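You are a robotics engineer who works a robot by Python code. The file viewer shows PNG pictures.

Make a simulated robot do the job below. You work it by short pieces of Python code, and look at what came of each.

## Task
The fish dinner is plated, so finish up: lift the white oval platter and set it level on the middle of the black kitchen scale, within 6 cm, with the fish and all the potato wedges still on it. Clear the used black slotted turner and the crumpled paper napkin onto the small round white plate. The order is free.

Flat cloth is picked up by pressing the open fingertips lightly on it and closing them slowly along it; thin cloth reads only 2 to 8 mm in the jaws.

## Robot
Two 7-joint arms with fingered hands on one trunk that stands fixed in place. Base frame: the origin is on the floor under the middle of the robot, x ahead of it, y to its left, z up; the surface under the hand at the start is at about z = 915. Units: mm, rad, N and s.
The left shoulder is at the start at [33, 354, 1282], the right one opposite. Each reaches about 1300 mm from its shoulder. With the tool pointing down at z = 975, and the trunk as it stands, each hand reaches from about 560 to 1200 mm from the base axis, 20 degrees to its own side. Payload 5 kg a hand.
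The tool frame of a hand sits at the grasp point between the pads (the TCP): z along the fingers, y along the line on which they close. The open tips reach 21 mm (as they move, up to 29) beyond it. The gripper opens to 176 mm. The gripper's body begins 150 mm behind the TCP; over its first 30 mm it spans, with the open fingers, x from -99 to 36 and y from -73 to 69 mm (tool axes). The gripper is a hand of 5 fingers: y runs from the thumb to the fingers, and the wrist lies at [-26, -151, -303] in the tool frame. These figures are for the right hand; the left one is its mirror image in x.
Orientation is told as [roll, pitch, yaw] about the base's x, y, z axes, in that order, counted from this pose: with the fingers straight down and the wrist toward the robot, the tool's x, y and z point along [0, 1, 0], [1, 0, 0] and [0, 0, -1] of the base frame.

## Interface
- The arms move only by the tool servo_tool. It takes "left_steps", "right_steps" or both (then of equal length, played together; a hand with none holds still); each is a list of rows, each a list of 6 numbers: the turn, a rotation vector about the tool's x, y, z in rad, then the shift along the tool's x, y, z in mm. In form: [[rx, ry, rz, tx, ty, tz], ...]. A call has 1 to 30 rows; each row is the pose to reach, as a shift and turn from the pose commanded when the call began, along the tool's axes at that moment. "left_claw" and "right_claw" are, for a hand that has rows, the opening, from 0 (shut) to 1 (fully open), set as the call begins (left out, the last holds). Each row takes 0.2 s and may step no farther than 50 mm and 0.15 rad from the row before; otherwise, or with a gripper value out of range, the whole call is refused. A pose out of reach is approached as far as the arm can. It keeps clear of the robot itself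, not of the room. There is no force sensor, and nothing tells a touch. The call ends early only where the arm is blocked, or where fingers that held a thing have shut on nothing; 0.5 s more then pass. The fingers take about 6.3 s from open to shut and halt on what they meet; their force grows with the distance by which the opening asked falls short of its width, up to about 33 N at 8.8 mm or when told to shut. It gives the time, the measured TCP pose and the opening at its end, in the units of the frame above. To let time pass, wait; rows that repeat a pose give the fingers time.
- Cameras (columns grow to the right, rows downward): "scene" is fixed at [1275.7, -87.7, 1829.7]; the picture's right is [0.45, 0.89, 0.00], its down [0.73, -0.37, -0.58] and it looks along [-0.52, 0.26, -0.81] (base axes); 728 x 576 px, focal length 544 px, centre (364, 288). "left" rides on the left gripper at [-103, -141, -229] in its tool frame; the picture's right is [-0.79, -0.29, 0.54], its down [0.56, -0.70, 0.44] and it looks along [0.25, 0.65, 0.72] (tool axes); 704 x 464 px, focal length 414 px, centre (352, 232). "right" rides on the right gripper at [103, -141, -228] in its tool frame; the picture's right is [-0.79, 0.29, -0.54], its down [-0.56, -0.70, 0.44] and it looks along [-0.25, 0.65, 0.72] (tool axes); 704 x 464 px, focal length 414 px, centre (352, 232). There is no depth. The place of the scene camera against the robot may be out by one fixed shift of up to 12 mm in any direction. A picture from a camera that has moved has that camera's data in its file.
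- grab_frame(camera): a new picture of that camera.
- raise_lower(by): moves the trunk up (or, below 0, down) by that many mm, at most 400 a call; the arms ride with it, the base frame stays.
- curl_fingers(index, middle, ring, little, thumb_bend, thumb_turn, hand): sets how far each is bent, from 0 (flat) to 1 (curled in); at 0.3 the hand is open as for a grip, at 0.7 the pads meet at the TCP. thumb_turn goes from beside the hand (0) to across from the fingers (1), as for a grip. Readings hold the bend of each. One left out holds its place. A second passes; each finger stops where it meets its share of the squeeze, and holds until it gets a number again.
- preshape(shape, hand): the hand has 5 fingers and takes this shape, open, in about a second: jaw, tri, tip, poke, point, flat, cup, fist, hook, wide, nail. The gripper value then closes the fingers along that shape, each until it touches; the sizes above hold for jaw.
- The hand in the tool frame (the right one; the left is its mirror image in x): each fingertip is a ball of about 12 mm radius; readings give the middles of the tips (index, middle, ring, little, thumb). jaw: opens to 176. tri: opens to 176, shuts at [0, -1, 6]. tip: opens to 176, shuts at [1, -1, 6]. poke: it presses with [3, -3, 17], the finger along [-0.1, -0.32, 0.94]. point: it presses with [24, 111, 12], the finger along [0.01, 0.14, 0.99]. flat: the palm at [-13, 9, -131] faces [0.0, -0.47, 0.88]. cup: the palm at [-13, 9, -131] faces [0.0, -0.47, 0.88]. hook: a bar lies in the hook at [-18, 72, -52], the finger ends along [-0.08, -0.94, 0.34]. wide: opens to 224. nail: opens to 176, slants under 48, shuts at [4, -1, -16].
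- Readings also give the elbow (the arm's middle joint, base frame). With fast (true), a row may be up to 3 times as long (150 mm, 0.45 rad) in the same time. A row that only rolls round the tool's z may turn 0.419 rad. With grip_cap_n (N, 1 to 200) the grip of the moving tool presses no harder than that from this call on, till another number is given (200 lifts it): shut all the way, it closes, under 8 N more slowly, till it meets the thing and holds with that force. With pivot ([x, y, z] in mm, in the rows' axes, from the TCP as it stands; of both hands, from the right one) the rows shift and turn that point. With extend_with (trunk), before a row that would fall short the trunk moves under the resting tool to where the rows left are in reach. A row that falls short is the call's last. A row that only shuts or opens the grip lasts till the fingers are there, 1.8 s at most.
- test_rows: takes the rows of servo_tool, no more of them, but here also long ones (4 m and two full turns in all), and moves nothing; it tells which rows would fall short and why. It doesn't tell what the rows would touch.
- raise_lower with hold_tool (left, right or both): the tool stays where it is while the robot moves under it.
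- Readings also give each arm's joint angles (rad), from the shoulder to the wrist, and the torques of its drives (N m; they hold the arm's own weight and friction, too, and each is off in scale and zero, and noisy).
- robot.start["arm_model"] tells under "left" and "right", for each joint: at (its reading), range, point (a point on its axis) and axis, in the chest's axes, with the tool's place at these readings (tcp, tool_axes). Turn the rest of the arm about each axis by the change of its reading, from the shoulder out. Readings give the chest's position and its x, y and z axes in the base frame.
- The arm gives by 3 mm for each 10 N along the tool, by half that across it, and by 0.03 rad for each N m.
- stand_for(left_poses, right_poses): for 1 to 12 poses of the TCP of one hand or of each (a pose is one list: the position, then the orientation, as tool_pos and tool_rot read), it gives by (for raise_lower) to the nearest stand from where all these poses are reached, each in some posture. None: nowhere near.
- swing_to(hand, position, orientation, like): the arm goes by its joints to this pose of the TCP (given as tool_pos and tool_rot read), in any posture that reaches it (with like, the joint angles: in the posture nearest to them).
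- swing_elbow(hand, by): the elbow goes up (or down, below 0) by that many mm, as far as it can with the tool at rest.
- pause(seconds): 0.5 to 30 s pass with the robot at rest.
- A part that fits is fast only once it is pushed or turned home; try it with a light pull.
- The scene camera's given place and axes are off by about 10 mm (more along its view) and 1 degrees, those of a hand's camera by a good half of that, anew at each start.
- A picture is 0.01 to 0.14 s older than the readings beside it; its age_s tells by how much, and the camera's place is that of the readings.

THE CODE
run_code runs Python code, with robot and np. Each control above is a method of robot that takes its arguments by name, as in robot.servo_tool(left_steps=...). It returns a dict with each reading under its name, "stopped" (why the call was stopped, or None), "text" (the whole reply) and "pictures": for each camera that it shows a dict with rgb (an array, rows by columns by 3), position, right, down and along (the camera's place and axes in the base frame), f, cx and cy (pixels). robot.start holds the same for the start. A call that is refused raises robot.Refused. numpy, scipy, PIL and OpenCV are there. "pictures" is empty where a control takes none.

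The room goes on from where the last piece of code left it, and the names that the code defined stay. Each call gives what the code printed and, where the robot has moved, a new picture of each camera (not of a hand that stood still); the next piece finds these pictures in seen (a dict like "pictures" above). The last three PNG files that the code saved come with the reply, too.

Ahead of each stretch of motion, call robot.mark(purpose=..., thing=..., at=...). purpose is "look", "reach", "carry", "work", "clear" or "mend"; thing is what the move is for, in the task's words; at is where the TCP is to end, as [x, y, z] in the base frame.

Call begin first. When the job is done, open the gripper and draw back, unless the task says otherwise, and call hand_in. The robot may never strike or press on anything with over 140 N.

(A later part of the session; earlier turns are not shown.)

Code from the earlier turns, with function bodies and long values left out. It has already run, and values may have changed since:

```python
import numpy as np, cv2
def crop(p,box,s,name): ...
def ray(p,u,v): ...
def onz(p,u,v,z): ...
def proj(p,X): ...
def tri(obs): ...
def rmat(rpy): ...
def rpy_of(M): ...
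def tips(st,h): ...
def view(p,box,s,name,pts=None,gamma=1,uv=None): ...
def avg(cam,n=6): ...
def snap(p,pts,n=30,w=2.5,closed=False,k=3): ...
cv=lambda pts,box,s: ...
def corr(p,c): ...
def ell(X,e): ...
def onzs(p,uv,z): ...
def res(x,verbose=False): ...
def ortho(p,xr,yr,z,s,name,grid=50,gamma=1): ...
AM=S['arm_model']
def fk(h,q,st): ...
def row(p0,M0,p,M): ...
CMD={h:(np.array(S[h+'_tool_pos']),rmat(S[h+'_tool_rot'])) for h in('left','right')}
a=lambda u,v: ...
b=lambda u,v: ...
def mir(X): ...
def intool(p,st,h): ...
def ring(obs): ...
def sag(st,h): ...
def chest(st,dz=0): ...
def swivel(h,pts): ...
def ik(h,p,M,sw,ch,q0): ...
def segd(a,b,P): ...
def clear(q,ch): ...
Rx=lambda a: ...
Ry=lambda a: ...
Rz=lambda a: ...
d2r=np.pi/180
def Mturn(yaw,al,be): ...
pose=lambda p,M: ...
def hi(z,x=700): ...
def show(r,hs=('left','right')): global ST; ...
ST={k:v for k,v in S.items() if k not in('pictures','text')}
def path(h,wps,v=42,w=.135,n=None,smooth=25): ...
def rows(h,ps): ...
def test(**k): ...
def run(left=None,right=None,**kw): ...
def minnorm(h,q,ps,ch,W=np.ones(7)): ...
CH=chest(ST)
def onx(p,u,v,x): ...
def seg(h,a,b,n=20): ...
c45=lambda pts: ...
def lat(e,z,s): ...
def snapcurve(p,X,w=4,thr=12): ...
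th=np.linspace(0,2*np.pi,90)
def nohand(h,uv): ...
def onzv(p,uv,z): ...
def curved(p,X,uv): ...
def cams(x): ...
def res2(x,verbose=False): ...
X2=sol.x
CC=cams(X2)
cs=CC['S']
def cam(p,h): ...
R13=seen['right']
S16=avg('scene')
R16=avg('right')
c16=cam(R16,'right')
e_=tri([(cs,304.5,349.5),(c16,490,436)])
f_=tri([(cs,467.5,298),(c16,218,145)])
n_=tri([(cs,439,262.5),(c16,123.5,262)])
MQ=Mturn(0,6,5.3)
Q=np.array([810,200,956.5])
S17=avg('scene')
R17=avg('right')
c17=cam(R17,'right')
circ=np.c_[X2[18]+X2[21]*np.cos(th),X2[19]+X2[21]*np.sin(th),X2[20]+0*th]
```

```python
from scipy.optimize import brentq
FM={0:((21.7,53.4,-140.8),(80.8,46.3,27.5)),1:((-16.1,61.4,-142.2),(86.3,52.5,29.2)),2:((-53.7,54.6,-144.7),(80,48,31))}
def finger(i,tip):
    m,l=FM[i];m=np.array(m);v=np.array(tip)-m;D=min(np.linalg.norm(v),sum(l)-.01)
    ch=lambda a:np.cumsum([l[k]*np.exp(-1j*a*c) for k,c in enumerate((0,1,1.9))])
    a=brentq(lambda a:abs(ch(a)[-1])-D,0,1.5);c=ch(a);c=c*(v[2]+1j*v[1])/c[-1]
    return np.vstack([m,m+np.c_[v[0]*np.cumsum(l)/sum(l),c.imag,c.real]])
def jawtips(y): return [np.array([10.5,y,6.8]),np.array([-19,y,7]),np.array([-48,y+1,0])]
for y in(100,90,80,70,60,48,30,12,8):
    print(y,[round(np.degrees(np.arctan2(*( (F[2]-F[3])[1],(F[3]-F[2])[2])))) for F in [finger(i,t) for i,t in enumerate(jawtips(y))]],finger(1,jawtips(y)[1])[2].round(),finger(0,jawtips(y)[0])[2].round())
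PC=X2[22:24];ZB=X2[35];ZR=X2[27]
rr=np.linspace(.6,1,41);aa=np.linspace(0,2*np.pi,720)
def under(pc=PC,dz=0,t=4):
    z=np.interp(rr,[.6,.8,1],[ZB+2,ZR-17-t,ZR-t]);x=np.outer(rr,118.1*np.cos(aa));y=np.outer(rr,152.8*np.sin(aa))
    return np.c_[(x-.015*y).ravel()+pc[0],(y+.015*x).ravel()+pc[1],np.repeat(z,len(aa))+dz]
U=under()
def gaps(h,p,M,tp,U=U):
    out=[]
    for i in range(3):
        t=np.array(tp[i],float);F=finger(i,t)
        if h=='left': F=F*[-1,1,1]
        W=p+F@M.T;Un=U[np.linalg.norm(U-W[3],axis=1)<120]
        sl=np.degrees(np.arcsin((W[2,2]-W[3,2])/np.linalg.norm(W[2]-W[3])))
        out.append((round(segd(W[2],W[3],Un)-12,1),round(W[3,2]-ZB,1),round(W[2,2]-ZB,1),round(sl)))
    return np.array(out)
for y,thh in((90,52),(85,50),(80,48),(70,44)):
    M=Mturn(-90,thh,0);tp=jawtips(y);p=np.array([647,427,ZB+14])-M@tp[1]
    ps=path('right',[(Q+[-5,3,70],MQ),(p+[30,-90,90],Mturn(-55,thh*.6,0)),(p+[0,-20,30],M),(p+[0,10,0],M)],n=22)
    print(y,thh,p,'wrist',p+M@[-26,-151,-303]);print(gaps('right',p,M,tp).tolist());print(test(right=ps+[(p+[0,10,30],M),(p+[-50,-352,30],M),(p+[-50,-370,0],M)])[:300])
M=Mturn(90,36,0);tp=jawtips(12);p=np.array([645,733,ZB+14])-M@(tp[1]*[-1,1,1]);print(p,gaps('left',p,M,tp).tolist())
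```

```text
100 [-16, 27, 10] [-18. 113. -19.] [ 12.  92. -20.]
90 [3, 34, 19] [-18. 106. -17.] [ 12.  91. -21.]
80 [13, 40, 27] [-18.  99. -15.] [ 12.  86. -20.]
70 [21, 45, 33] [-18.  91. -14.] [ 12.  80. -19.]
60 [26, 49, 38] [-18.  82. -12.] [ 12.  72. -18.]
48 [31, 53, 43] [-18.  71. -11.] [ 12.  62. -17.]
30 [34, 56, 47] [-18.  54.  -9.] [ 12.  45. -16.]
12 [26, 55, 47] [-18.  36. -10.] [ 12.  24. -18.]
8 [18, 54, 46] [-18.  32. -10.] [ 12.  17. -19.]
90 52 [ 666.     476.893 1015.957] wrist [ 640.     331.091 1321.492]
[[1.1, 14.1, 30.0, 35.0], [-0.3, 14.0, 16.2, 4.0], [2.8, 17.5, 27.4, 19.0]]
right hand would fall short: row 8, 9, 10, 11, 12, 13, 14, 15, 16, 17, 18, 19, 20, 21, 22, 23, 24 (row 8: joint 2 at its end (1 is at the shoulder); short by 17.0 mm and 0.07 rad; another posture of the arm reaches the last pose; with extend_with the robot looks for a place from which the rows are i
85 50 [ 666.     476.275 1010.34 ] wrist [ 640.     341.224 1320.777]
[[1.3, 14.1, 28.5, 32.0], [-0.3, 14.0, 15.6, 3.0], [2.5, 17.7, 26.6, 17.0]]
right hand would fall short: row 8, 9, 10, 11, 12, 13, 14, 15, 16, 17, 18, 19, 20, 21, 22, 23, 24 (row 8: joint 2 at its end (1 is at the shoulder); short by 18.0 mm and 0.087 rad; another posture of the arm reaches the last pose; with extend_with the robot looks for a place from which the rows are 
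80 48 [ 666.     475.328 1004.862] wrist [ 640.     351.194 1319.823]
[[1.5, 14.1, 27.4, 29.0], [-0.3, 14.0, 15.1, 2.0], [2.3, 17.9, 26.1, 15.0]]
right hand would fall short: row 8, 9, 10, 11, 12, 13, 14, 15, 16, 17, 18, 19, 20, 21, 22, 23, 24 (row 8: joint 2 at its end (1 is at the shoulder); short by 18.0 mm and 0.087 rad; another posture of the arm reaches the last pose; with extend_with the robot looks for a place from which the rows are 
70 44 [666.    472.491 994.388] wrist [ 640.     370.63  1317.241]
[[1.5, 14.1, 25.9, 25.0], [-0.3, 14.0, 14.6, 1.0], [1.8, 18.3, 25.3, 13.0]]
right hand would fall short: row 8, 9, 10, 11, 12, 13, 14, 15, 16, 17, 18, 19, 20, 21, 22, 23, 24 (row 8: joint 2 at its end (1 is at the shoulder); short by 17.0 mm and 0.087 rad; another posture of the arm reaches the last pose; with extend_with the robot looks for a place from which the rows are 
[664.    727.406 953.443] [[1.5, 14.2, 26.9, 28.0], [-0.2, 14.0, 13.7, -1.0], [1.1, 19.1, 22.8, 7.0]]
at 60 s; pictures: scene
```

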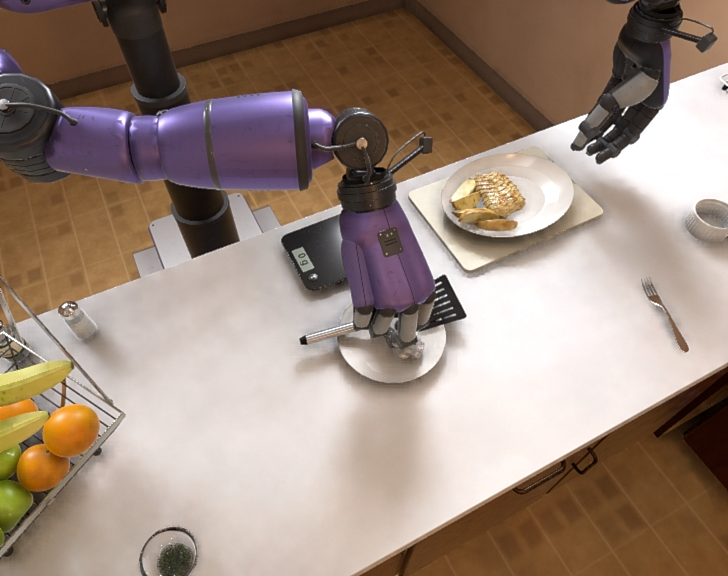

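```python
WR=np.array([-26,-151,-303.]);RG=np.array(AM['right']['range'])
def rpose(y,thh,yaw=-90,be=0,tip=(647,427),h=14):
    M=Mturn(yaw,thh,be);return np.array([*tip,ZB+h])-M@jawtips(y)[1],M
def wpath(h,wps,**k):
    w=WR*([-1,1,1] if h=='left' else 1);keep=CMD[h];CMD[h]=(keep[0]+keep[1]@w,keep[1])
    ps=path(h,[(p+M@w,M) for p,M in wps],**k);CMD[h]=keep
    return [(p-M@w,M) for p,M in ps]
for y,thh in((100,62),(95,58),(90,55),(85,52)):
    p,M=rpose(y,thh);print(y,thh,'wrist',p+M@WR,gaps('right',p,M,jawtips(y)).tolist())
    for sw in(50,70,90):
        q,e=ik('right',p+[0,8,0],M,sw*d2r,CH,[1.2,-.3,-1.3,1,1,-1.3,2.8]);
        q2=minnorm('right',q,[(p+np.array([-52,-362,10])*t+[0,8,0],M) for t in np.linspace(0,1,12)],CH);pts=fk('right',q2,CH)[2]
        print('  ',sw,q.round(2),round(e,1),'->',q2.round(2),round(swivel('right',pts)/d2r),pts[3].round(),clear(q2,CH))
    ps=wpath('right',[(Q+[-5,3,70],MQ),(p+[0,-40,70],M),(p+[0,8,0],M)],n=22)
    print(test(right=ps+[(p+[0,8,30],M),(p+[-50,-352,30],M),(p+[-50,-370,0],M)])[:330])
```

```text
100 62 wrist [ 640.     271.124 1307.882] [[0.3, 14.1, 33.4, 44.0], [-0.3, 14.0, 14.6, 1.0], [3.9, 16.4, 25.7, 18.0]]
   50 [ 1.1  -0.38 -1.19  0.98  1.03 -1.32  2.77] 0.0 -> [ 0.93  0.35 -1.1   1.89  1.13 -1.5   2.87] 55 [ 433. -495. 1178.] [203, 173, 256]
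   70 [ 1.26 -0.34 -1.45  0.98  1.31 -1.16  2.84] 0.0 -> [ 1.22  0.44 -1.44  1.89  1.31 -1.22  2.98] 76 [ 482. -532. 1294.] [295, 157, 256]
   90 [ 1.43 -0.34 -1.71  0.98  1.6  -1.    2.86] 0.0 -> [ 1.53  0.42 -1.8   1.89  1.48 -0.92  3.04] 96 [ 513. -527. 1423.] [306, 168, 256]
every row is in reach
right fingertips at the last pose, as now bent (base frame): [[630.0, 92.0, 1006.0], [600.0, 92.0, 1005.0], [572.0, 18.0, 1088.0], [552.0, 8.0, 1095.0], [615.0, 116.0, 1054.0]]
95 58 wrist [ 640.     294.465 1313.621] [[1.0, 14.1, 30.8, 37.0], [-0.3, 14.0, 14.8, 2.0], [3.4, 16.9, 25.8, 17.0]]
   50 [ 1.12 -0.43 -1.19  0.89  1.   -1.37  2.75] 0.0 -> [ 0.94  0.31 -1.1   1.86  1.1  -1.58  2.89] 54 [ 441. -473. 1179.] [194, 177, 278]
   70 [ 1.27 -0.4  -1.45  0.89  1.3  -1.23  2.82] 0.0 -> [ 1.23  0.39 -1.44  1.86  1.3  -1.29  3.  ] 75 [ 491. -511. 1296.] [275, 158, 278]
   90 [ 1.43 -0.4  -1.7   0.89  1.6  -1.07  2.84] 0.0 -> [ 1.53  0.38 -1.79  1.86  1.48 -0.99  3.06] 97 [ 521. -505. 1426.] [292, 173, 278]
right hand would fall short: row 22 (row 22: joint 2 at its end (1 is at the shoulder); short by 4.0 mm and 0.0 rad; another posture of the arm reaches the last pose; with extend_with the robot looks for a place from which the rows are in reach)
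right fingertips at the last pose, as now bent (base frame): [[630.0, 94.0, 999.0], 
90 55 wrist [ 640.     311.295 1315.951] [[1.3, 14.1, 28.8, 32.0], [-0.3, 14.0, 14.6, 1.0], [3.1, 17.2, 25.5, 16.0]]
   50 [ 1.14 -0.48 -1.19  0.82  0.99 -1.4   2.74] 0.0 -> [ 0.94  0.27 -1.11  1.84  1.08 -1.63  2.9 ] 54 [ 445. -457. 1179.] [190, 179, 293]
   70 [ 1.28 -0.44 -1.44  0.82  1.29 -1.27  2.8 ] 0.0 -> [ 1.23  0.36 -1.44  1.84  1.29 -1.35  3.01] 75 [ 496. -495. 1296.] [261, 159, 293]
   90 [ 1.43 -0.45 -1.7   0.82  1.6  -1.12  2.82] 0.0 -> [ 1.54  0.35 -1.79  1.84  1.48 -1.04  3.08] 97 [ 526. -489. 1427.] [282, 177, 293]
right hand would fall short: row 21, 22, 23 (row 21: joint 2 at its end (1 is at the shoulder); short by 16.0 mm and 0.0 rad; another posture of the arm reaches the last pose; with extend_with the robot looks for a place from which the rows are in reach)
right fingertips at the last pose, as now bent (base frame): [[630.0, 94.0,
85 52 wrist [ 640.     328.013 1317.552] [[1.4, 14.1, 27.7, 30.0], [-0.3, 14.0, 14.6, 1.0], [2.8, 17.5, 25.4, 15.0]]
   50 [ 1.15 -0.53 -1.18  0.74  0.97 -1.42  2.72] 0.0 -> [ 0.95  0.24 -1.11  1.82  1.06 -1.69  2.9 ] 53 [ 449. -441. 1179.] [188, 182, 308]
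   70 [ 1.29 -0.5  -1.44  0.74  1.28 -1.31  2.78] 0.0 -> [ 1.23  0.33 -1.44  1.82  1.28 -1.4   3.03] 75 [ 501. -479. 1297.] [248, 159, 308]
   90 [ 1.42 -0.5  -1.71  0.74  1.6  -1.18  2.79] 0.0 -> [ 1.54  0.31 -1.79  1.82  1.48 -1.1   3.09] 97 [ 530. -473. 1428.] [273, 180, 308]
right hand would fall short: row 20, 21, 22, 23 (row 20: joint 2 at its end (1 is at the shoulder); short by 17.0 mm and 0.017 rad; another posture of the arm reaches the last pose; with extend_with the robot looks for a place from which the rows are in reach)
right fingertips at the last pose, as now bent (base frame): [[630.0,
at 60 s; pictures: scene
```

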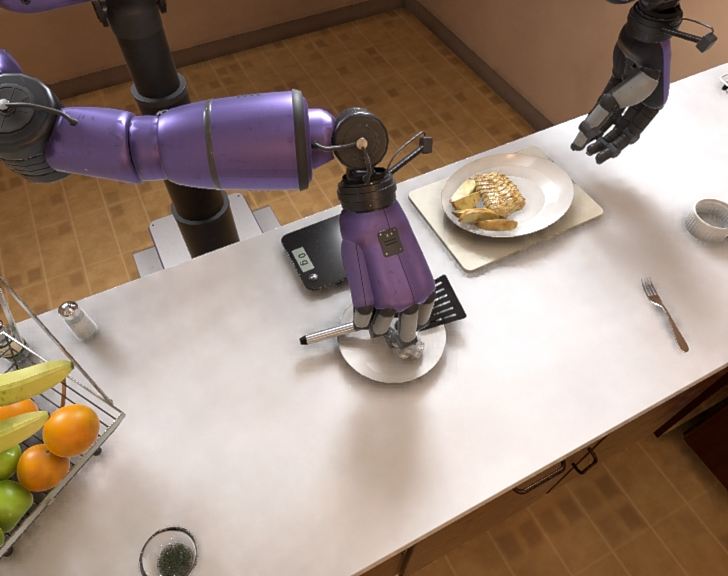

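```python
def rimpt(pc,yawp,phi,side):
    # rim point on the grip axis (phi from the long axis) and the outward normal's heading
    d=side*np.array([-np.sin(phi),np.cos(phi)]);r=1/np.hypot(d[0]/118.1,d[1]/152.8);x=d*r;nn=x/[118.1**2,152.8**2];nn/=np.linalg.norm(nn)
    Rp=Rz(yawp)[:2,:2];nn=Rp@nn
    return pc+Rp@x,np.r_[nn,0],np.degrees(np.arctan2(nn[1],nn[0]))
eR,nR,yR=rimpt(PC+[-1.5,0],.015,4.5*d2r,-1);eL,nL,yL=rimpt(PC+[-1.5,0],.015,4.5*d2r,1);print(eR,yR,eL,yL)
tR=[[15.1,98.9,5.9],[-15.9,99.8,7.8],[-44,-14,0]];tL=jawtips(12)
MR=Mturn(yR,65,0);PR=np.r_[eR,ZB+15]-MR@np.mean(tR[:2],0)
ML=Mturn(yL,36,0);PL=np.r_[eL,ZB+15]-ML@(np.mean(tL[:2],0)*[-1,1,1])
print(PR,PR+MR@WR,gaps('right',PR,MR,tR)[:2].tolist());print(PL,gaps('left',PL,ML,tL).tolist())
def carried(p,M,c,dz,dyaw):
    Rr=Rz(dyaw*d2r);return np.r_[c,dz]+Rr@(p-np.r_[PC,0]),Rr@M
DEST=np.array([597,219.])
way=[(PC,18,0)]+[(PC+(DEST-PC)*t,18,7*t) for t in np.linspace(0,1,7)[1:]]+[(DEST,0,7)]
ps=wpath('right',[(Q+[-5,3,70],MQ),(PR+60*nR+[0,0,80],MR),(PR-7*nR,MR)],n=22)
print(test(right=ps+[carried(PR-7*nR,MR,*w) for w in way])[:200])
print(test(left=[(PL-7*nL,ML)]*22+[carried(PL-7*nL,ML,*w) for w in way],right=ps+[carried(PR-7*nR,MR,*w) for w in way])[:200])
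q,e=ik('right',PR-7*nR,MR,72*d2r,CH,[1.2,-.3,-1.3,1,1,-1.3,2.8]);ql=minnorm('left',ST['left_joint angles'],[(PL,ML)],CH)
for w in way:
    q=minnorm('right',q,[carried(PR-7*nR,MR,*w)],CH);ql=minnorm('left',ql,[carried(PL-7*nL,ML,*w)],CH);print(q.round(2),clear(q,CH),ql.round(2),fk('left',ql,CH)[2][3].round())
keep=CMD['right'];CMD['right']=(Q+[-5,3,70],MQ)
ps=wpath('right',[(PR+75*nR+[0,0,85],Mturn(yR+10,57,0)),(PR+30*nR+[0,0,25],MR)],v=36,w=.1);CMD['right']=keep
print(len(ps))
for p,M in ps[::2]: print(p.round(),(p+M@tR[1]).round(),(p+M@[0,-100,5]).round())
```

```text
[661.148 428.086] -81.63540624426393 [632.663 731.72 ] 98.36459375573608
[ 656.339  463.542 1034.663] [ 661.28   251.206 1299.569] [[-1.5, 15.8, 30.3, 32.0], [-0.2, 14.2, 13.8, -1.0]]
[637.69  726.746 954.362] [[-0.8, 15.1, 27.8, 28.0], [-0.5, 14.9, 14.6, -1.0], [4.4, 20.0, 23.7, 7.0]]
every row is in reach
right fingertips at the last pose, as now bent (base frame): [[632.0, 111.0, 1008.0], [603.0, 103.0, 1008.0], [596.0, 20.0, 1086.0], [580.0, 5.0, 1093.0], [611.0, 128.0, 1057.0]]
every row is in reach
left fingertips at the last pose, as now bent (base frame): [[570.0, 391.0, 919.0], [542.0, 383.0, 920.0], [513.0, 380.0, 925.0], [484.0, 388.0, 940.0], [581.0, 314.0, 978.0]]
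ri
[ 1.29 -0.3  -1.46  0.99  1.44 -1.14  2.65] [249, 249, 573] [ 0.35  1.17 -0.28  1.62  1.18 -1.67  1.87] [ 145.  809. 1278.]
[ 1.28 -0.16 -1.46  1.19  1.44 -1.15  2.68] [199, 199, 513] [ 0.32  1.15 -0.28  1.75  1.17 -1.69  2.02] [ 141.  806. 1268.]
[ 1.28 -0.03 -1.46  1.34  1.44 -1.16  2.69] [175, 171, 454] [ 0.32  1.12 -0.3   1.87  1.15 -1.73  2.16] [ 145.  798. 1253.]
[ 1.27  0.09 -1.46  1.47  1.46 -1.17  2.68] [180, 152, 396] [ 0.33  1.07 -0.34  1.97  1.12 -1.78  2.3 ] [ 156.  785. 1232.]
[ 1.26  0.21 -1.45  1.58  1.47 -1.18  2.65] [207, 140, 337] [ 0.36  1.   -0.39  2.05  1.08 -1.84  2.43] [ 172.  766. 1207.]
[ 1.25  0.32 -1.44  1.68  1.5  -1.19  2.61] [248, 131, 279] [ 0.4   0.91 -0.45  2.12  1.04 -1.9   2.55] [ 193.  740. 1179.]
[ 1.24  0.44 -1.43  1.76  1.53 -1.2   2.55] [292, 122, 222] [ 0.44  0.82 -0.51  2.18  1.   -1.97  2.68] [ 218.  707. 1151.]
[ 1.23  0.43 -1.44  1.74  1.51 -1.19  2.54] [293, 119, 219] [ 0.42  0.82 -0.53  2.16  0.97 -1.94  2.67] [ 211.  707. 1147.]
20
[ 799.  205. 1026.] [ 897.  185. 1007.] [ 700.  208. 1033.]
[ 774.  216. 1026.] [866. 184. 997.] [ 676.  233. 1042.]
[ 748.  233. 1029.] [831. 191. 989.] [ 656.  262. 1056.]
[ 724.  254. 1036.] [796. 204. 986.] [ 640.  294. 1073.]
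[ 703.  279. 1047.] [762. 223. 986.] [ 630.  328. 1095.]
[ 686.  307. 1061.] [731. 248. 991.] [ 626.  361. 1119.]
[ 675.  336. 1079.] [ 703.  277. 1002.] [ 628.  393. 1147.]
[ 668.  366. 1099.] [ 681.  311. 1015.] [ 637.  423. 1175.]
[ 664.  398. 1100.] [ 664.  349. 1011.] [ 647.  452. 1182.]
[ 661.  428. 1068.] [652. 388. 975.] [ 653.  476. 1156.]
at 60 s; pictures: scene
```

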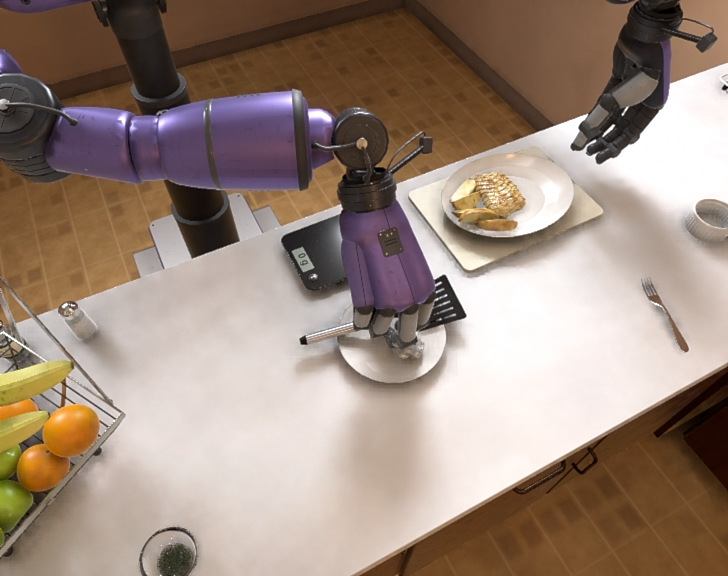

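```python
r=run(right=path('right',[(Q+[-1,0,30],MQ),(Q+[-10,3,90],MQ)],v=26))
robot.mark(purpose='reach',thing='white oval platter',at=[float(v) for v in PR.round()])
ps=wpath('right',[(PR+75*nR+[0,0,90],Mturn(yR+10,57,0)),(PR+32*nR+[0,0,32],MR)],v=36,w=.1)
r=run(right=ps,right_claw=1.0,grip_cap_n=200);print(tips(ST,'right'))
```

```text
t 62.0 stopped None chest [22.5, 0.7, 1464.8] [0.9998, 0.0, -0.021]
right [797.8, 202.5, 1046.2] [-0.094, 0.104, -0.012] gap 26.6 bend [0.64, 0.64, 0.95, 0.96, 0.64, 1.0] 
  q [1.363, -0.185, -1.461, 1.115, 0.757, -1.531, 1.258] elbow [494.0, -226.9, 1366.2] sw 77 
  tau [76.44, -12.09, 28.83, 12.3, -3.86, 0.58, -0.13] 
  tips [[14.7, 25.6, 6.5], [-14.7, 25.7, 7.0], [-43.2, -11.9, -96.7], [-63.6, -13.8, -109.0], [0.1, -28.5, 5.3]]
right err [-2.2 -0.5 -0.3] [-0.001 -0.    -0.002]
t 67.0 stopped None chest [22.9, 0.3, 1462.5] [0.9998, 0.0, -0.021]
right [659.5, 432.0, 1064.5] [-0.005, 1.134, -1.426] gap 174.6 bend [0.3, 0.3, 0.95, 0.96, 0.31, 0.97] 
  q [1.346, -0.209, -1.515, 1.094, 1.524, -1.114, 2.669] elbow [488.7, -216.2, 1354.9] sw 78 
  tau [70.05, -12.79, 33.23, 12.4, 1.61, 2.56, -0.45] 
  tips [[15.7, 99.9, 6.6], [-15.2, 99.7, 6.9], [-43.2, -11.9, -96.7], [-63.6, -13.8, -109.0], [-0.5, -102.0, 4.3]]
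right err [-1.494  0.118 -2.163] [-0.001  0.002  0.003]
[[ 680.228  398.429  971.154]
 [ 649.619  394.185  971.274]
 [ 629.176  343.921 1116.281]
 [ 610.556  330.662 1123.25 ]
 [ 652.196  478.476 1155.105]]
at 67 s; pictures: scene, right
```

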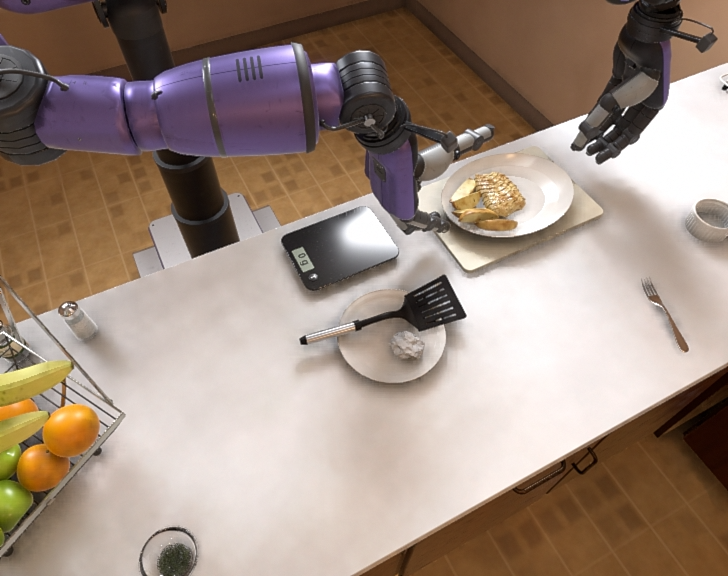

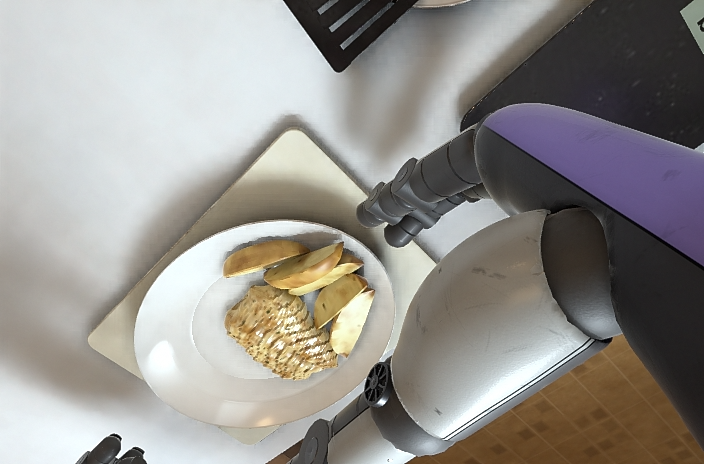

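```python
S18=avg('scene');R18=avg('right');L18=avg('left');ST18=dict(ST);c18=cam(R18,'right')
def ovalat(c,z,yaw=.015,n=60):
    t=np.linspace(0,2*np.pi,n);return np.c_[118.1*np.cos(t),152.8*np.sin(t),0*t]@Rz(yaw).T+np.r_[c,z]
bd=np.vstack([np.linspace([773.2,400.2,ZB],[773.2,759,ZB],14),np.linspace([523,400.2,ZB],[773.2,400.2,ZB],12),np.linspace([523,759,ZB],[773.2,759,ZB],12)])
view(c18,(70,110,480,464),3,'a.png',np.vstack([ovalat(PC,ZR),bd,tips(ST,'right'),tips(ST,'left')]))
view(cam(S18,'scene'),(360,160,500,280),8,'b.png',np.vstack([ovalat(PC,ZR),tips(ST,'right')]),gamma=.7)
for z in(930,933,936): print(z,onz(c18,540,46,z),onz(c18,580,11,z),onz(cs,355,271.5,z),onz(cam(R13,'right'),62,70,z),onz(CC['R0'],8,385,z))
print('button',tri([(cs,313.2,277),(cam(R13,'right'),3,93)]))
for sw in(66,75,85,95):
    ql,e=ik('left',*CMD['left'],sw*d2r,CH,ST['left_joint angles']);z0=fk('left',ql,ST)[2][3]
    ql=minnorm('left',ql,[(PL,ML)]+[carried(PL-7*nL,ML,w[0],w[1],0) for w in way],CH);print(sw,z0,ql)
```

```text
930 [679.084 216.091 930.   ] [678.983 181.383 930.   ] [670.91  198.854 930.   ] [680.621 145.194 930.   ] [679.753 128.272 930.   ]
933 [679.987 216.844 933.   ] [679.887 182.428 933.   ] [672.933 197.9   933.   ] [680.309 142.675 933.   ] [679.393 127.817 933.   ]
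936 [680.89  217.597 936.   ] [680.791 183.472 936.   ] [674.957 196.947 936.   ] [679.997 140.155 936.   ] [679.033 127.362 936.   ]
button (array([653.3, 115.8, 940.8]), [0.3, 0.3])
66 [ 165.649  802.454 1289.729] [ 0.452  0.811 -0.533  2.106  0.967 -1.933  2.508]
75 [ 160.358  818.13  1332.167] [ 0.573  0.92  -0.714  2.106  1.062 -1.81   2.588]
85 [ 159.716  829.377 1381.493] [ 0.819  1.035 -1.035  2.106  1.169 -1.638  2.673]
95 [ 164.601  833.804 1431.66 ] [ 1.254  1.095 -1.561  2.106  1.281 -1.419  2.752]
at 67 s; pictures: a.png, b.png
```

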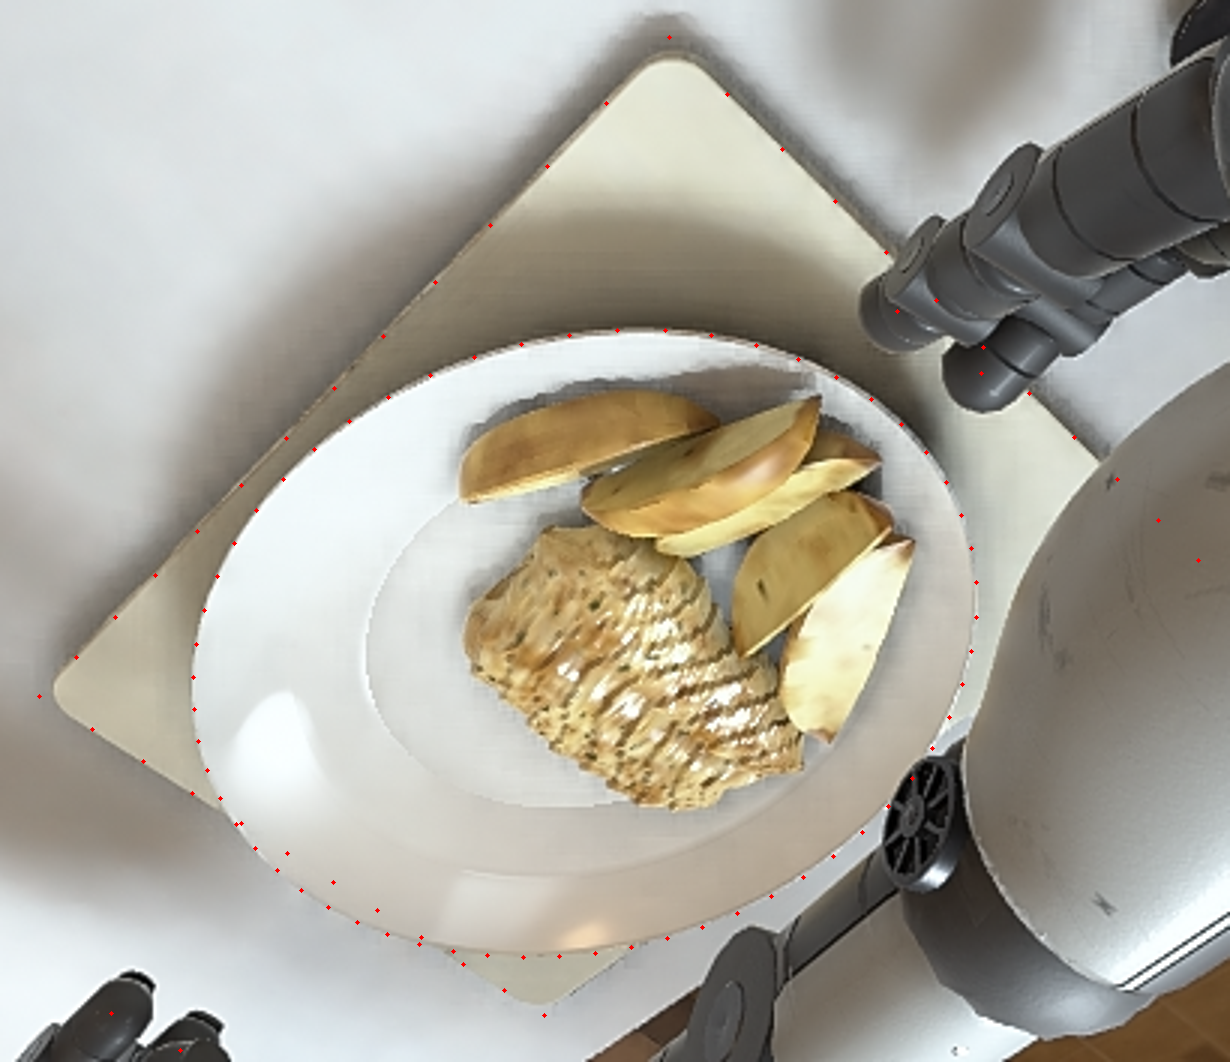

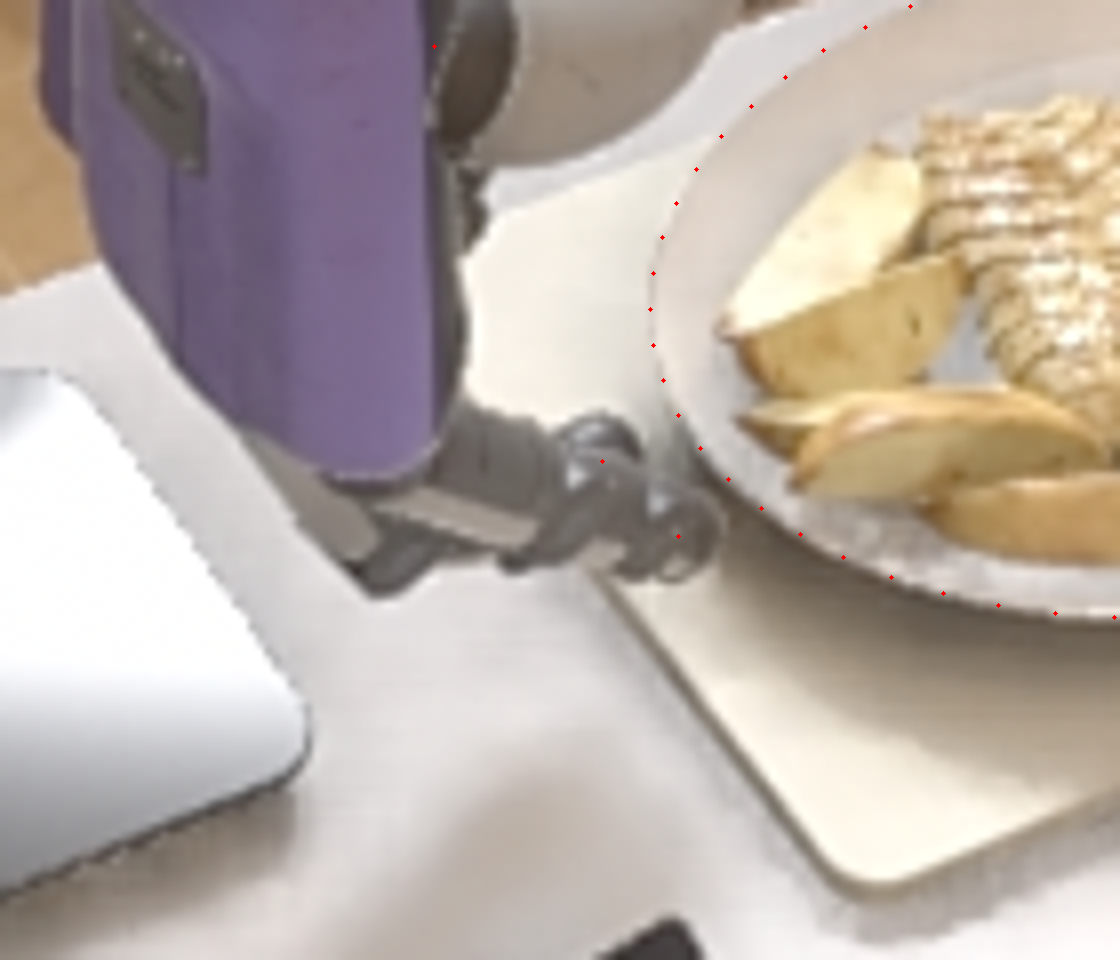

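```python
r=robot.swing_elbow(hand='left',by=80);show(r,['left'])
r=robot.curl_fingers(hand='left',index=.7,middle=.7,ring=.71,little=.66);show(r,['left'])
tL=ST['left_fingertips'];tLm=[np.array(t)*[-1,1,1] for t in tL];tR=ST['right_fingertips']
PR=np.r_[eR,ZB+16]-MR@np.mean(tR[:2],0);PL=np.r_[eL,ZB+16]-ML@np.mean(tL[:2],0)
print(PR,gaps('right',PR,MR,tR)[:2].tolist());print(PL,gaps('left',PL,ML,tLm).tolist())
pl_=path('left',[(PL+24*nL+[0,0,12],ML),(PL+11*nL+[0,0,.5],ML)],n=9);pr_=path('right',[(PR+24*nR+[0,0,10],MR),(PR+11*nR+[0,0,.5],MR)],n=9)
print([round(gaps('left',p,M,tLm)[:,0].min()) for p,M in pl_[3:]],[round(gaps('right',p,M,[tR[0],tR[1],tR[1]])[:2,0].min()) for p,M in pr_])
r=run(left=pl_,right=pr_);print(tips(ST,'left'),tips(ST,'right')[:2])
```

```text
t 68.7 stopped None chest [22.9, 0.3, 1463.0] [0.9998, 0.0, -0.0209]
left [666.7, 768.4, 1020.3] [0.003, 0.628, 1.574] gap 70.9 bend [0.54, 0.54, 0.54, 0.54, 0.54, 1.0] 
  q [0.827, 1.29, -0.819, 1.447, 1.361, -1.559, 1.655] elbow [157.9, 824.9, 1370.2] sw 82 
  tau [36.94, 36.89, 36.75, 7.48, -1.1, 0.0, -0.24] 
  tips [[-10.8, 48.5, 6.4], [18.8, 47.6, 7.0], [48.2, 49.6, -0.3], [73.8, 51.6, -20.9], [0.4, -48.9, 5.1]]
t 70.7 stopped None chest [23.0, 0.4, 1463.0] [0.9998, 0.0, -0.021]
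left [666.5, 767.3, 1019.4] [0.003, 0.628, 1.574] gap 47.5 bend [0.7, 0.7, 0.71, 0.66, 0.55, 1.0] 
  q [0.826, 1.29, -0.817, 1.449, 1.36, -1.559, 1.658] elbow [157.9, 824.9, 1370.2] sw 82 
  tau [38.03, 33.38, 37.06, 7.48, -0.91, 0.41, -0.44] 
  tips [[-10.9, 13.2, 7.5], [19.0, 13.4, 7.3], [46.9, 8.6, -2.2], [74.1, 24.6, -21.0], [0.4, -48.9, 5.1]]
Traceback (most recent call last):
  File "code55", line 6, in <module>
    print(PR,gaps('right',PR,MR,tR)[:2].tolist());print(PL,gaps('left',PL,ML,tLm).tolist())
             ~~~~^^^^^^^^^^^^^^^^^^
  File "code50", line 25, in gaps
    out.append((round(segd(W[2],W[3],Un)-12,1),round(W[3,2]-ZB,1),round(W[2,2]-ZB,1),round(sl)))
                      ~~~~^^^^^^^^^^^^^^
  File "code11", line 18, in segd
    t=np.clip((P-a)@(b-a)/((b-a)@(b-a)),0,1);return np.linalg.norm(P-a-t[:,None]*(b-a),axis=1).min()
                                                    ~~~~~~~~~~~~~~~~~~~~~~~~~~~~~~~~~~~~~~~~~~~~~~^^
ValueError: zero-size array to reduction operation minimum which has no identity
at 71 s; pictures: scene, left
```

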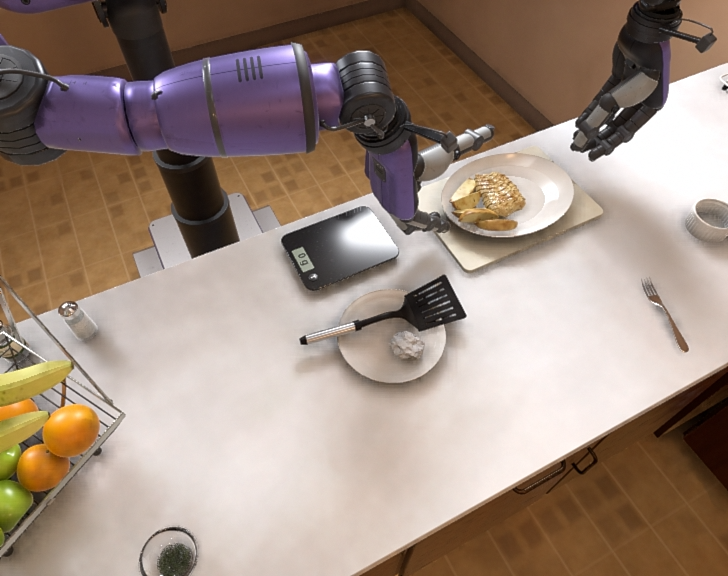

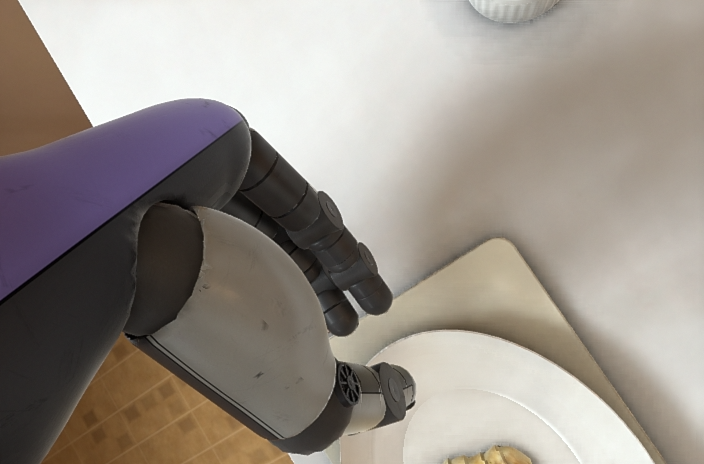

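```python
tR3=[tR[0],tR[1],tR[1]]
print(PR,gaps('right',PR,MR,tR3)[:2].tolist());print(PL,gaps('left',PL,ML,tLm).tolist())
pl_=path('left',[(PL+24*nL+[0,0,12],ML),(PL+12*nL+[0,0,.5],ML)],n=9);pr_=path('right',[(PR+24*nR+[0,0,10],MR),(PR+13*nR+[0,0,1],MR)],n=9)
gl=[round(gaps('left',p,M,tLm)[:,0].min(),1) for p,M in pl_[3:]];gr=[round(gaps('right',p,M,tR3)[:2,0].min(),1) for p,M in pr_];print(gl,gr);assert min(gl+gr)>0
r=run(left=pl_,right=pr_);print(tips(ST,'left'),tips(ST,'right')[:2])
def look(tag=None,c=PC,z=ZR,yaw=.015):
    s_,l_,r_=[cam(avg(k,3),k) for k in('scene','left','right')]
    view(l_,(280,200,704,464),3,'a.png',ovalat(c,z,yaw,90),gamma=.9);view(r_,(60,110,480,464),3,'b.png',ovalat(c,z,yaw,90),gamma=.9)
    u,v=proj(s_,np.r_[c,z]).astype(int);view(s_,(u-120,v-85,u+120,v+85),5,'c.png',ovalat(c,z,yaw,40))
    LK[tag]=(s_,l_,r_,dict(ST))
LK={};look('pre')
```

```text
[ 655.655  463.725 1036.028] [[-2.9, 16.0, 34.1, 41.0], [-1.6, 16.0, 14.9, -2.0]]
[637.602 725.967 956.531] [[-1.7, 16.0, 29.8, 30.0], [-1.3, 16.0, 15.9, 0.0], [-0.4, 26.5, 28.5, 4.0]]
[np.float64(28.5), np.float64(21.5), np.float64(15.8), np.float64(10.3), np.float64(5.8), np.float64(4.8)] [np.float64(24.7), np.float64(21.7), np.float64(18.4), np.float64(15.6), np.float64(13.2), np.float64(10.5), np.float64(7.6), np.float64(5.8), np.float64(5.3)]
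t 73.2 stopped None chest [22.8, 0.2, 1462.3] [0.9998, 0.0, -0.0209]
left [634.7, 736.7, 955.8] [0.004, 0.629, 1.72] gap 47.5 bend [0.7, 0.7, 0.71, 0.66, 0.55, 1.0] 
  q [0.686, 1.342, -0.836, 1.58, 1.372, -1.424, 1.901] elbow [128.8, 831.0, 1369.4] sw 89 
  tau [34.05, 38.16, 34.72, 6.87, -0.88, -0.2, -0.36] 
  tips [[-10.9, 13.2, 7.5], [19.0, 13.4, 7.3], [46.9, 8.6, -2.2], [74.1, 24.6, -21.0], [0.4, -48.9, 5.1]]
right [656.6, 449.5, 1036.7] [-0.005, 1.134, -1.426] gap 174.6 bend [0.3, 0.3, 0.95, 0.96, 0.31, 0.97] 
  q [1.318, -0.257, -1.541, 1.025, 1.522, -1.082, 2.644] elbow [479.6, -191.7, 1343.0] sw 78 
  tau [69.58, -13.37, 30.17, 13.17, 1.68, 2.61, -0.24] 
  tips [[15.7, 99.9, 6.6], [-15.2, 99.7, 6.9], [-43.2, -11.9, -96.7], [-63.6, -13.8, -109.0], [-0.5, -102.0, 4.3]]
left err [-1.157 -1.14  -1.231] [-0.001  0.003  0.001]
right err [-0.946 -1.364 -0.328] [-0.001  0.002  0.003]
[[644.522 744.482 941.934]
 [614.903 740.384 942.075]
 [587.088 737.996 952.671]
 [556.687 757.759 958.547]
 [640.608 694.569 980.447]] [[677.328 415.929 943.354]
 [646.719 411.685 943.474]]
at 73 s; pictures: scene, right, left, a.png, b.png, c.png
```

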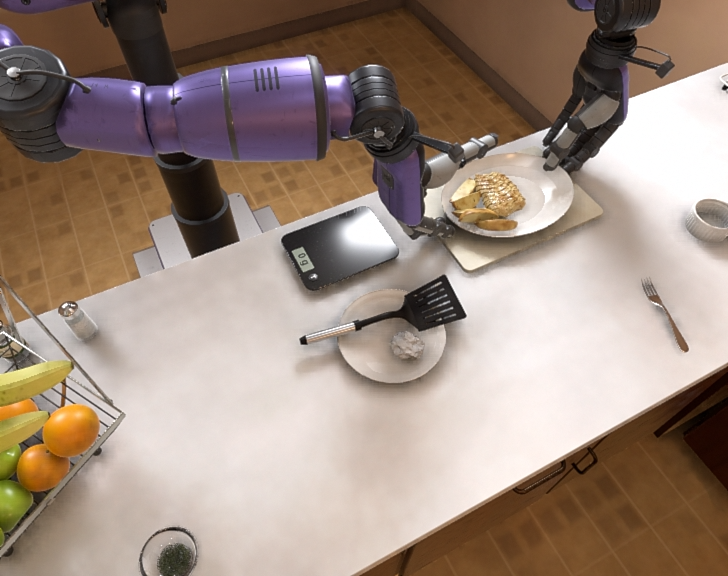

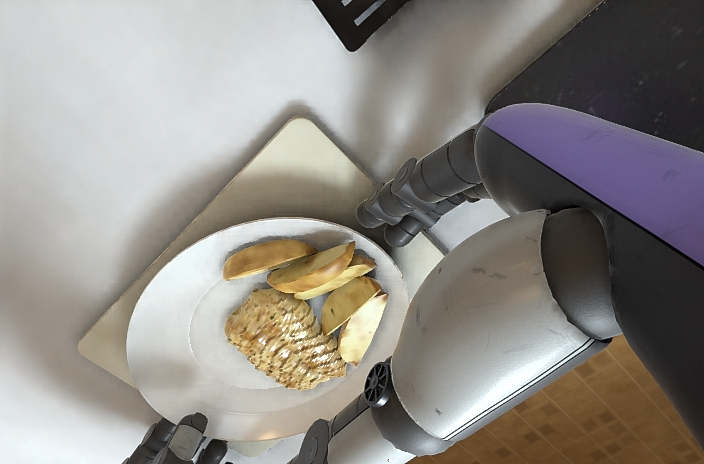

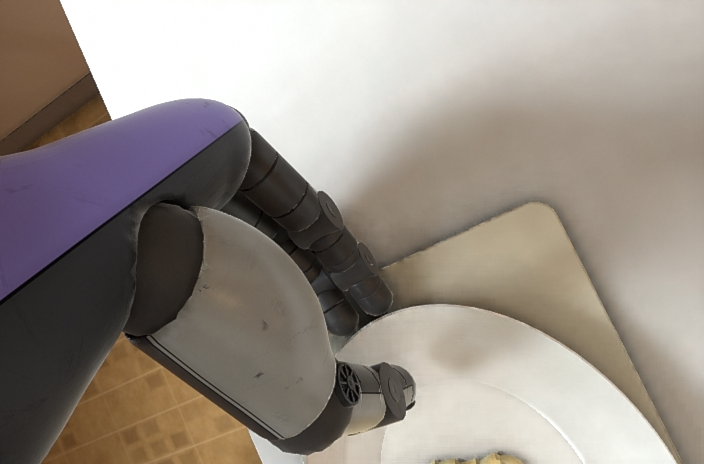

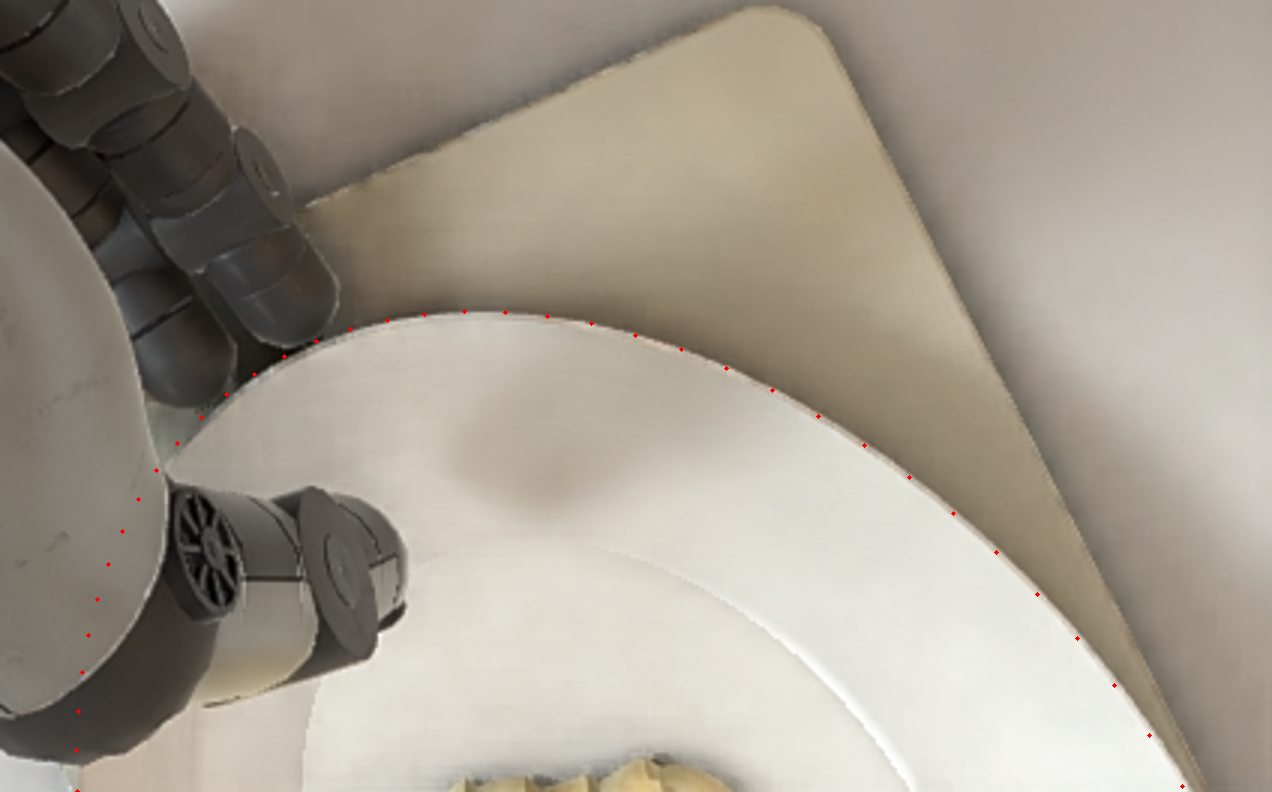

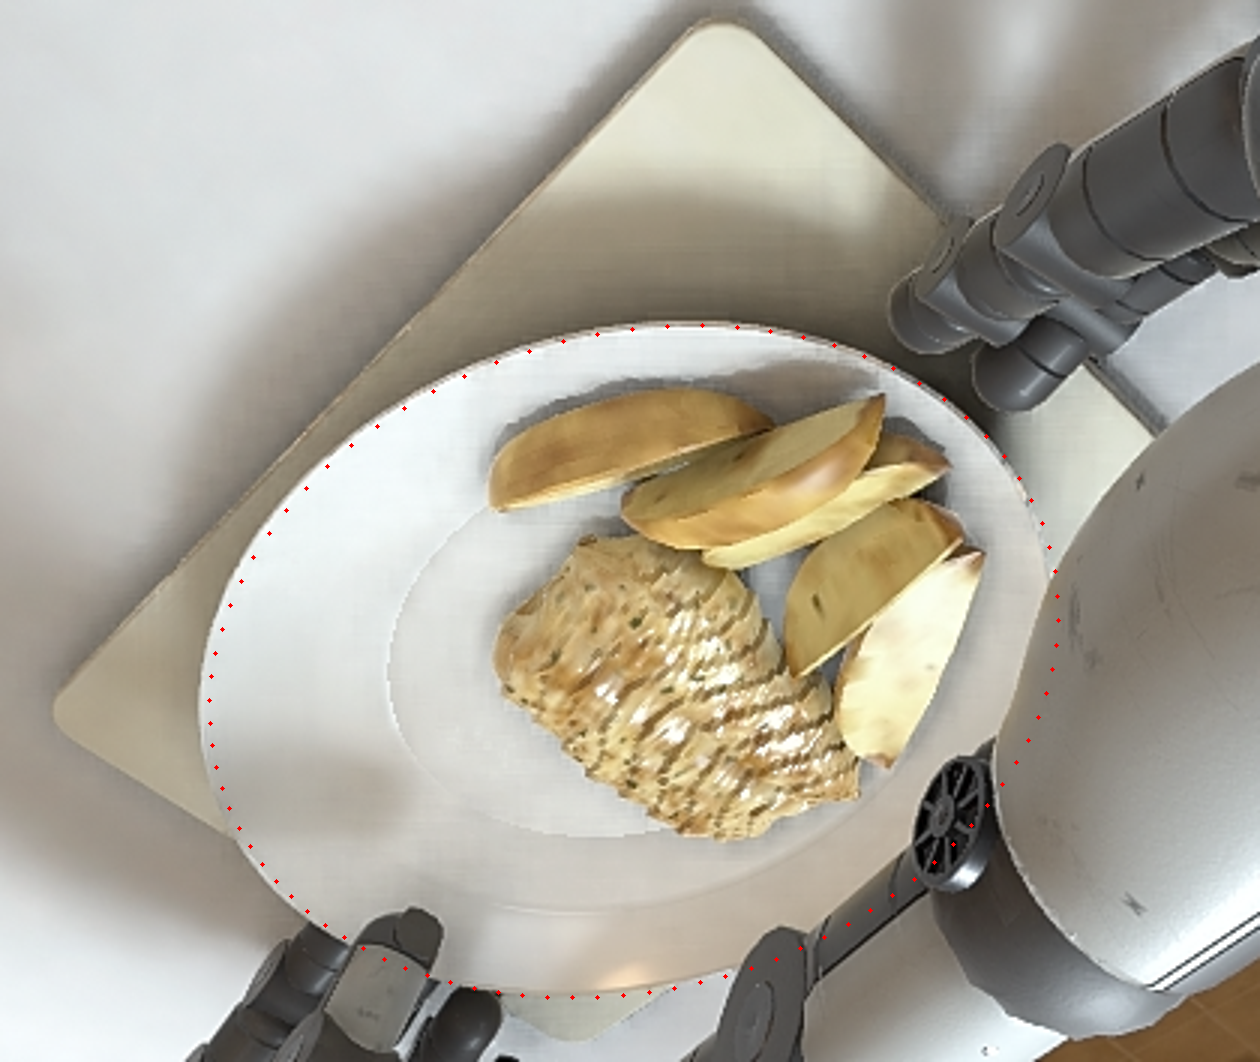

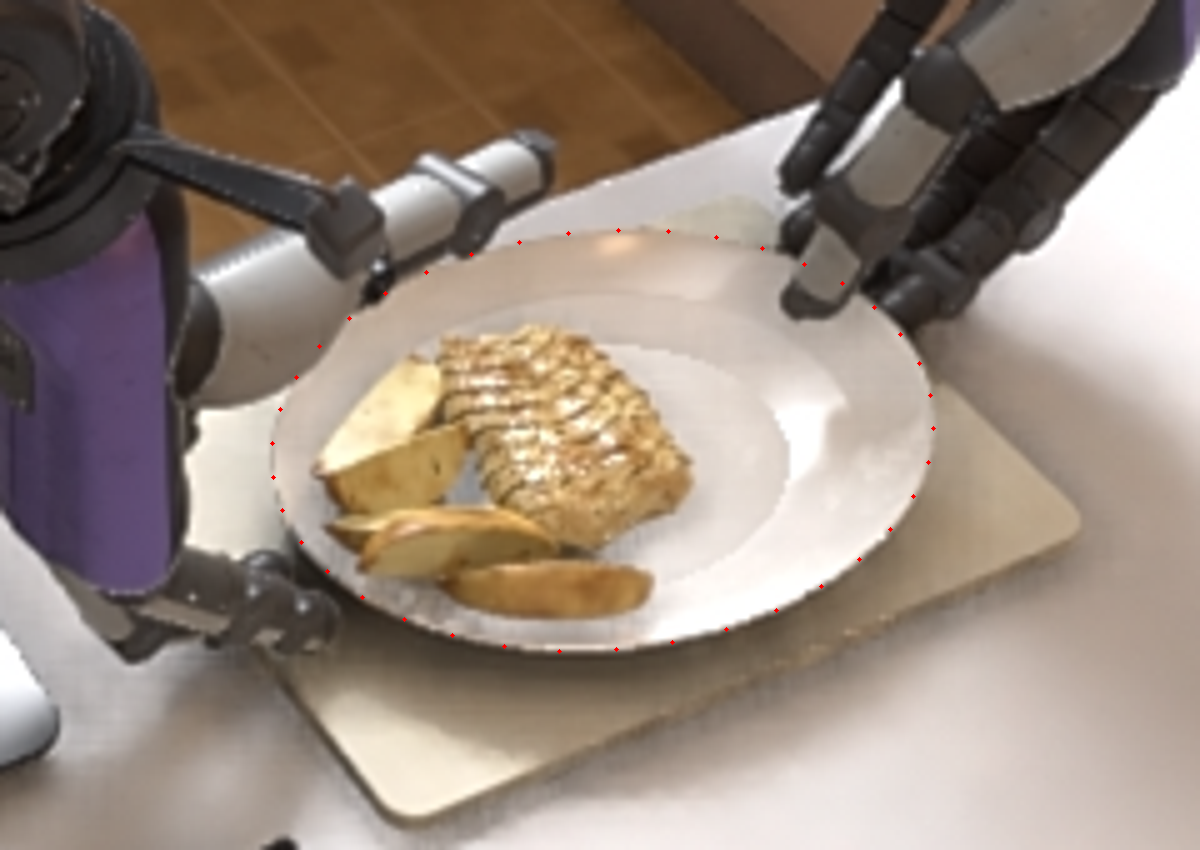

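```python
r=robot.curl_fingers(hand='left',ring=.665);print(r['left_fingertips'])
ds=[10,7,4,1.5,-1,-3,-4]
r=run(left=[(PL+d*nL+[0,0,.5],ML) for d in ds],right=[(PR+(d+.5)*nR+[0,0,.5],MR) for d in ds]);print(tips(ST,'left'),tips(ST,'right')[:2])
look('in')
```

```text
[[-10.9, 13.2, 7.5], [19.0, 13.4, 7.3], [47.5, 22.6, 0.2], [74.1, 24.6, -21.0], [0.4, -48.9, 5.1]]
t 75.9 stopped None chest [23.0, 0.6, 1462.3] [0.9998, 0.0, -0.021]
left [637.3, 720.5, 955.5] [0.005, 0.627, 1.72] gap 47.5 bend [0.69, 0.7, 0.66, 0.66, 0.55, 1.0] 
  q [0.688, 1.33, -0.836, 1.604, 1.358, -1.436, 1.934] elbow [133.9, 833.7, 1366.6] sw 88 
  tau [35.07, 37.85, 35.94, 10.62, 0.15, 0.25, -0.46] 
  tips [[-10.3, 12.7, 6.6], [19.0, 13.4, 7.3], [47.5, 22.6, 0.2], [74.1, 24.6, -21.0], [0.4, -48.9, 5.1]]
right [653.7, 465.6, 1034.7] [-0.005, 1.128, -1.426] gap 174.6 bend [0.3, 0.3, 0.95, 0.96, 0.31, 0.97] 
  q [1.314, -0.298, -1.538, 0.972, 1.518, -1.086, 2.632] elbow [472.7, -170.4, 1343.9] sw 78 
  tau [68.64, -17.48, 28.68, 11.35, 1.72, 2.93, -0.32] 
  tips [[15.7, 99.9, 6.6], [-15.2, 99.7, 6.9], [-43.2, -11.9, -96.7], [-63.6, -13.8, -109.0], [-0.5, -102.0, 4.3]]
left err [-0.884 -1.51  -1.531] [0.001 0.004 0.   ]
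right err [-1.446 -1.588 -1.828] [-0.007  0.001  0.003]
[[646.504 728.337 942.662]
 [617.491 724.221 941.804]
 [587.604 731.559 942.271]
 [559.303 741.599 958.372]
 [643.21  678.32  980.062]] [[674.508 431.476 941.573]
 [643.899 427.232 941.692]]
at 76 s; pictures: scene, right, left, a.png, b.png, c.png
```

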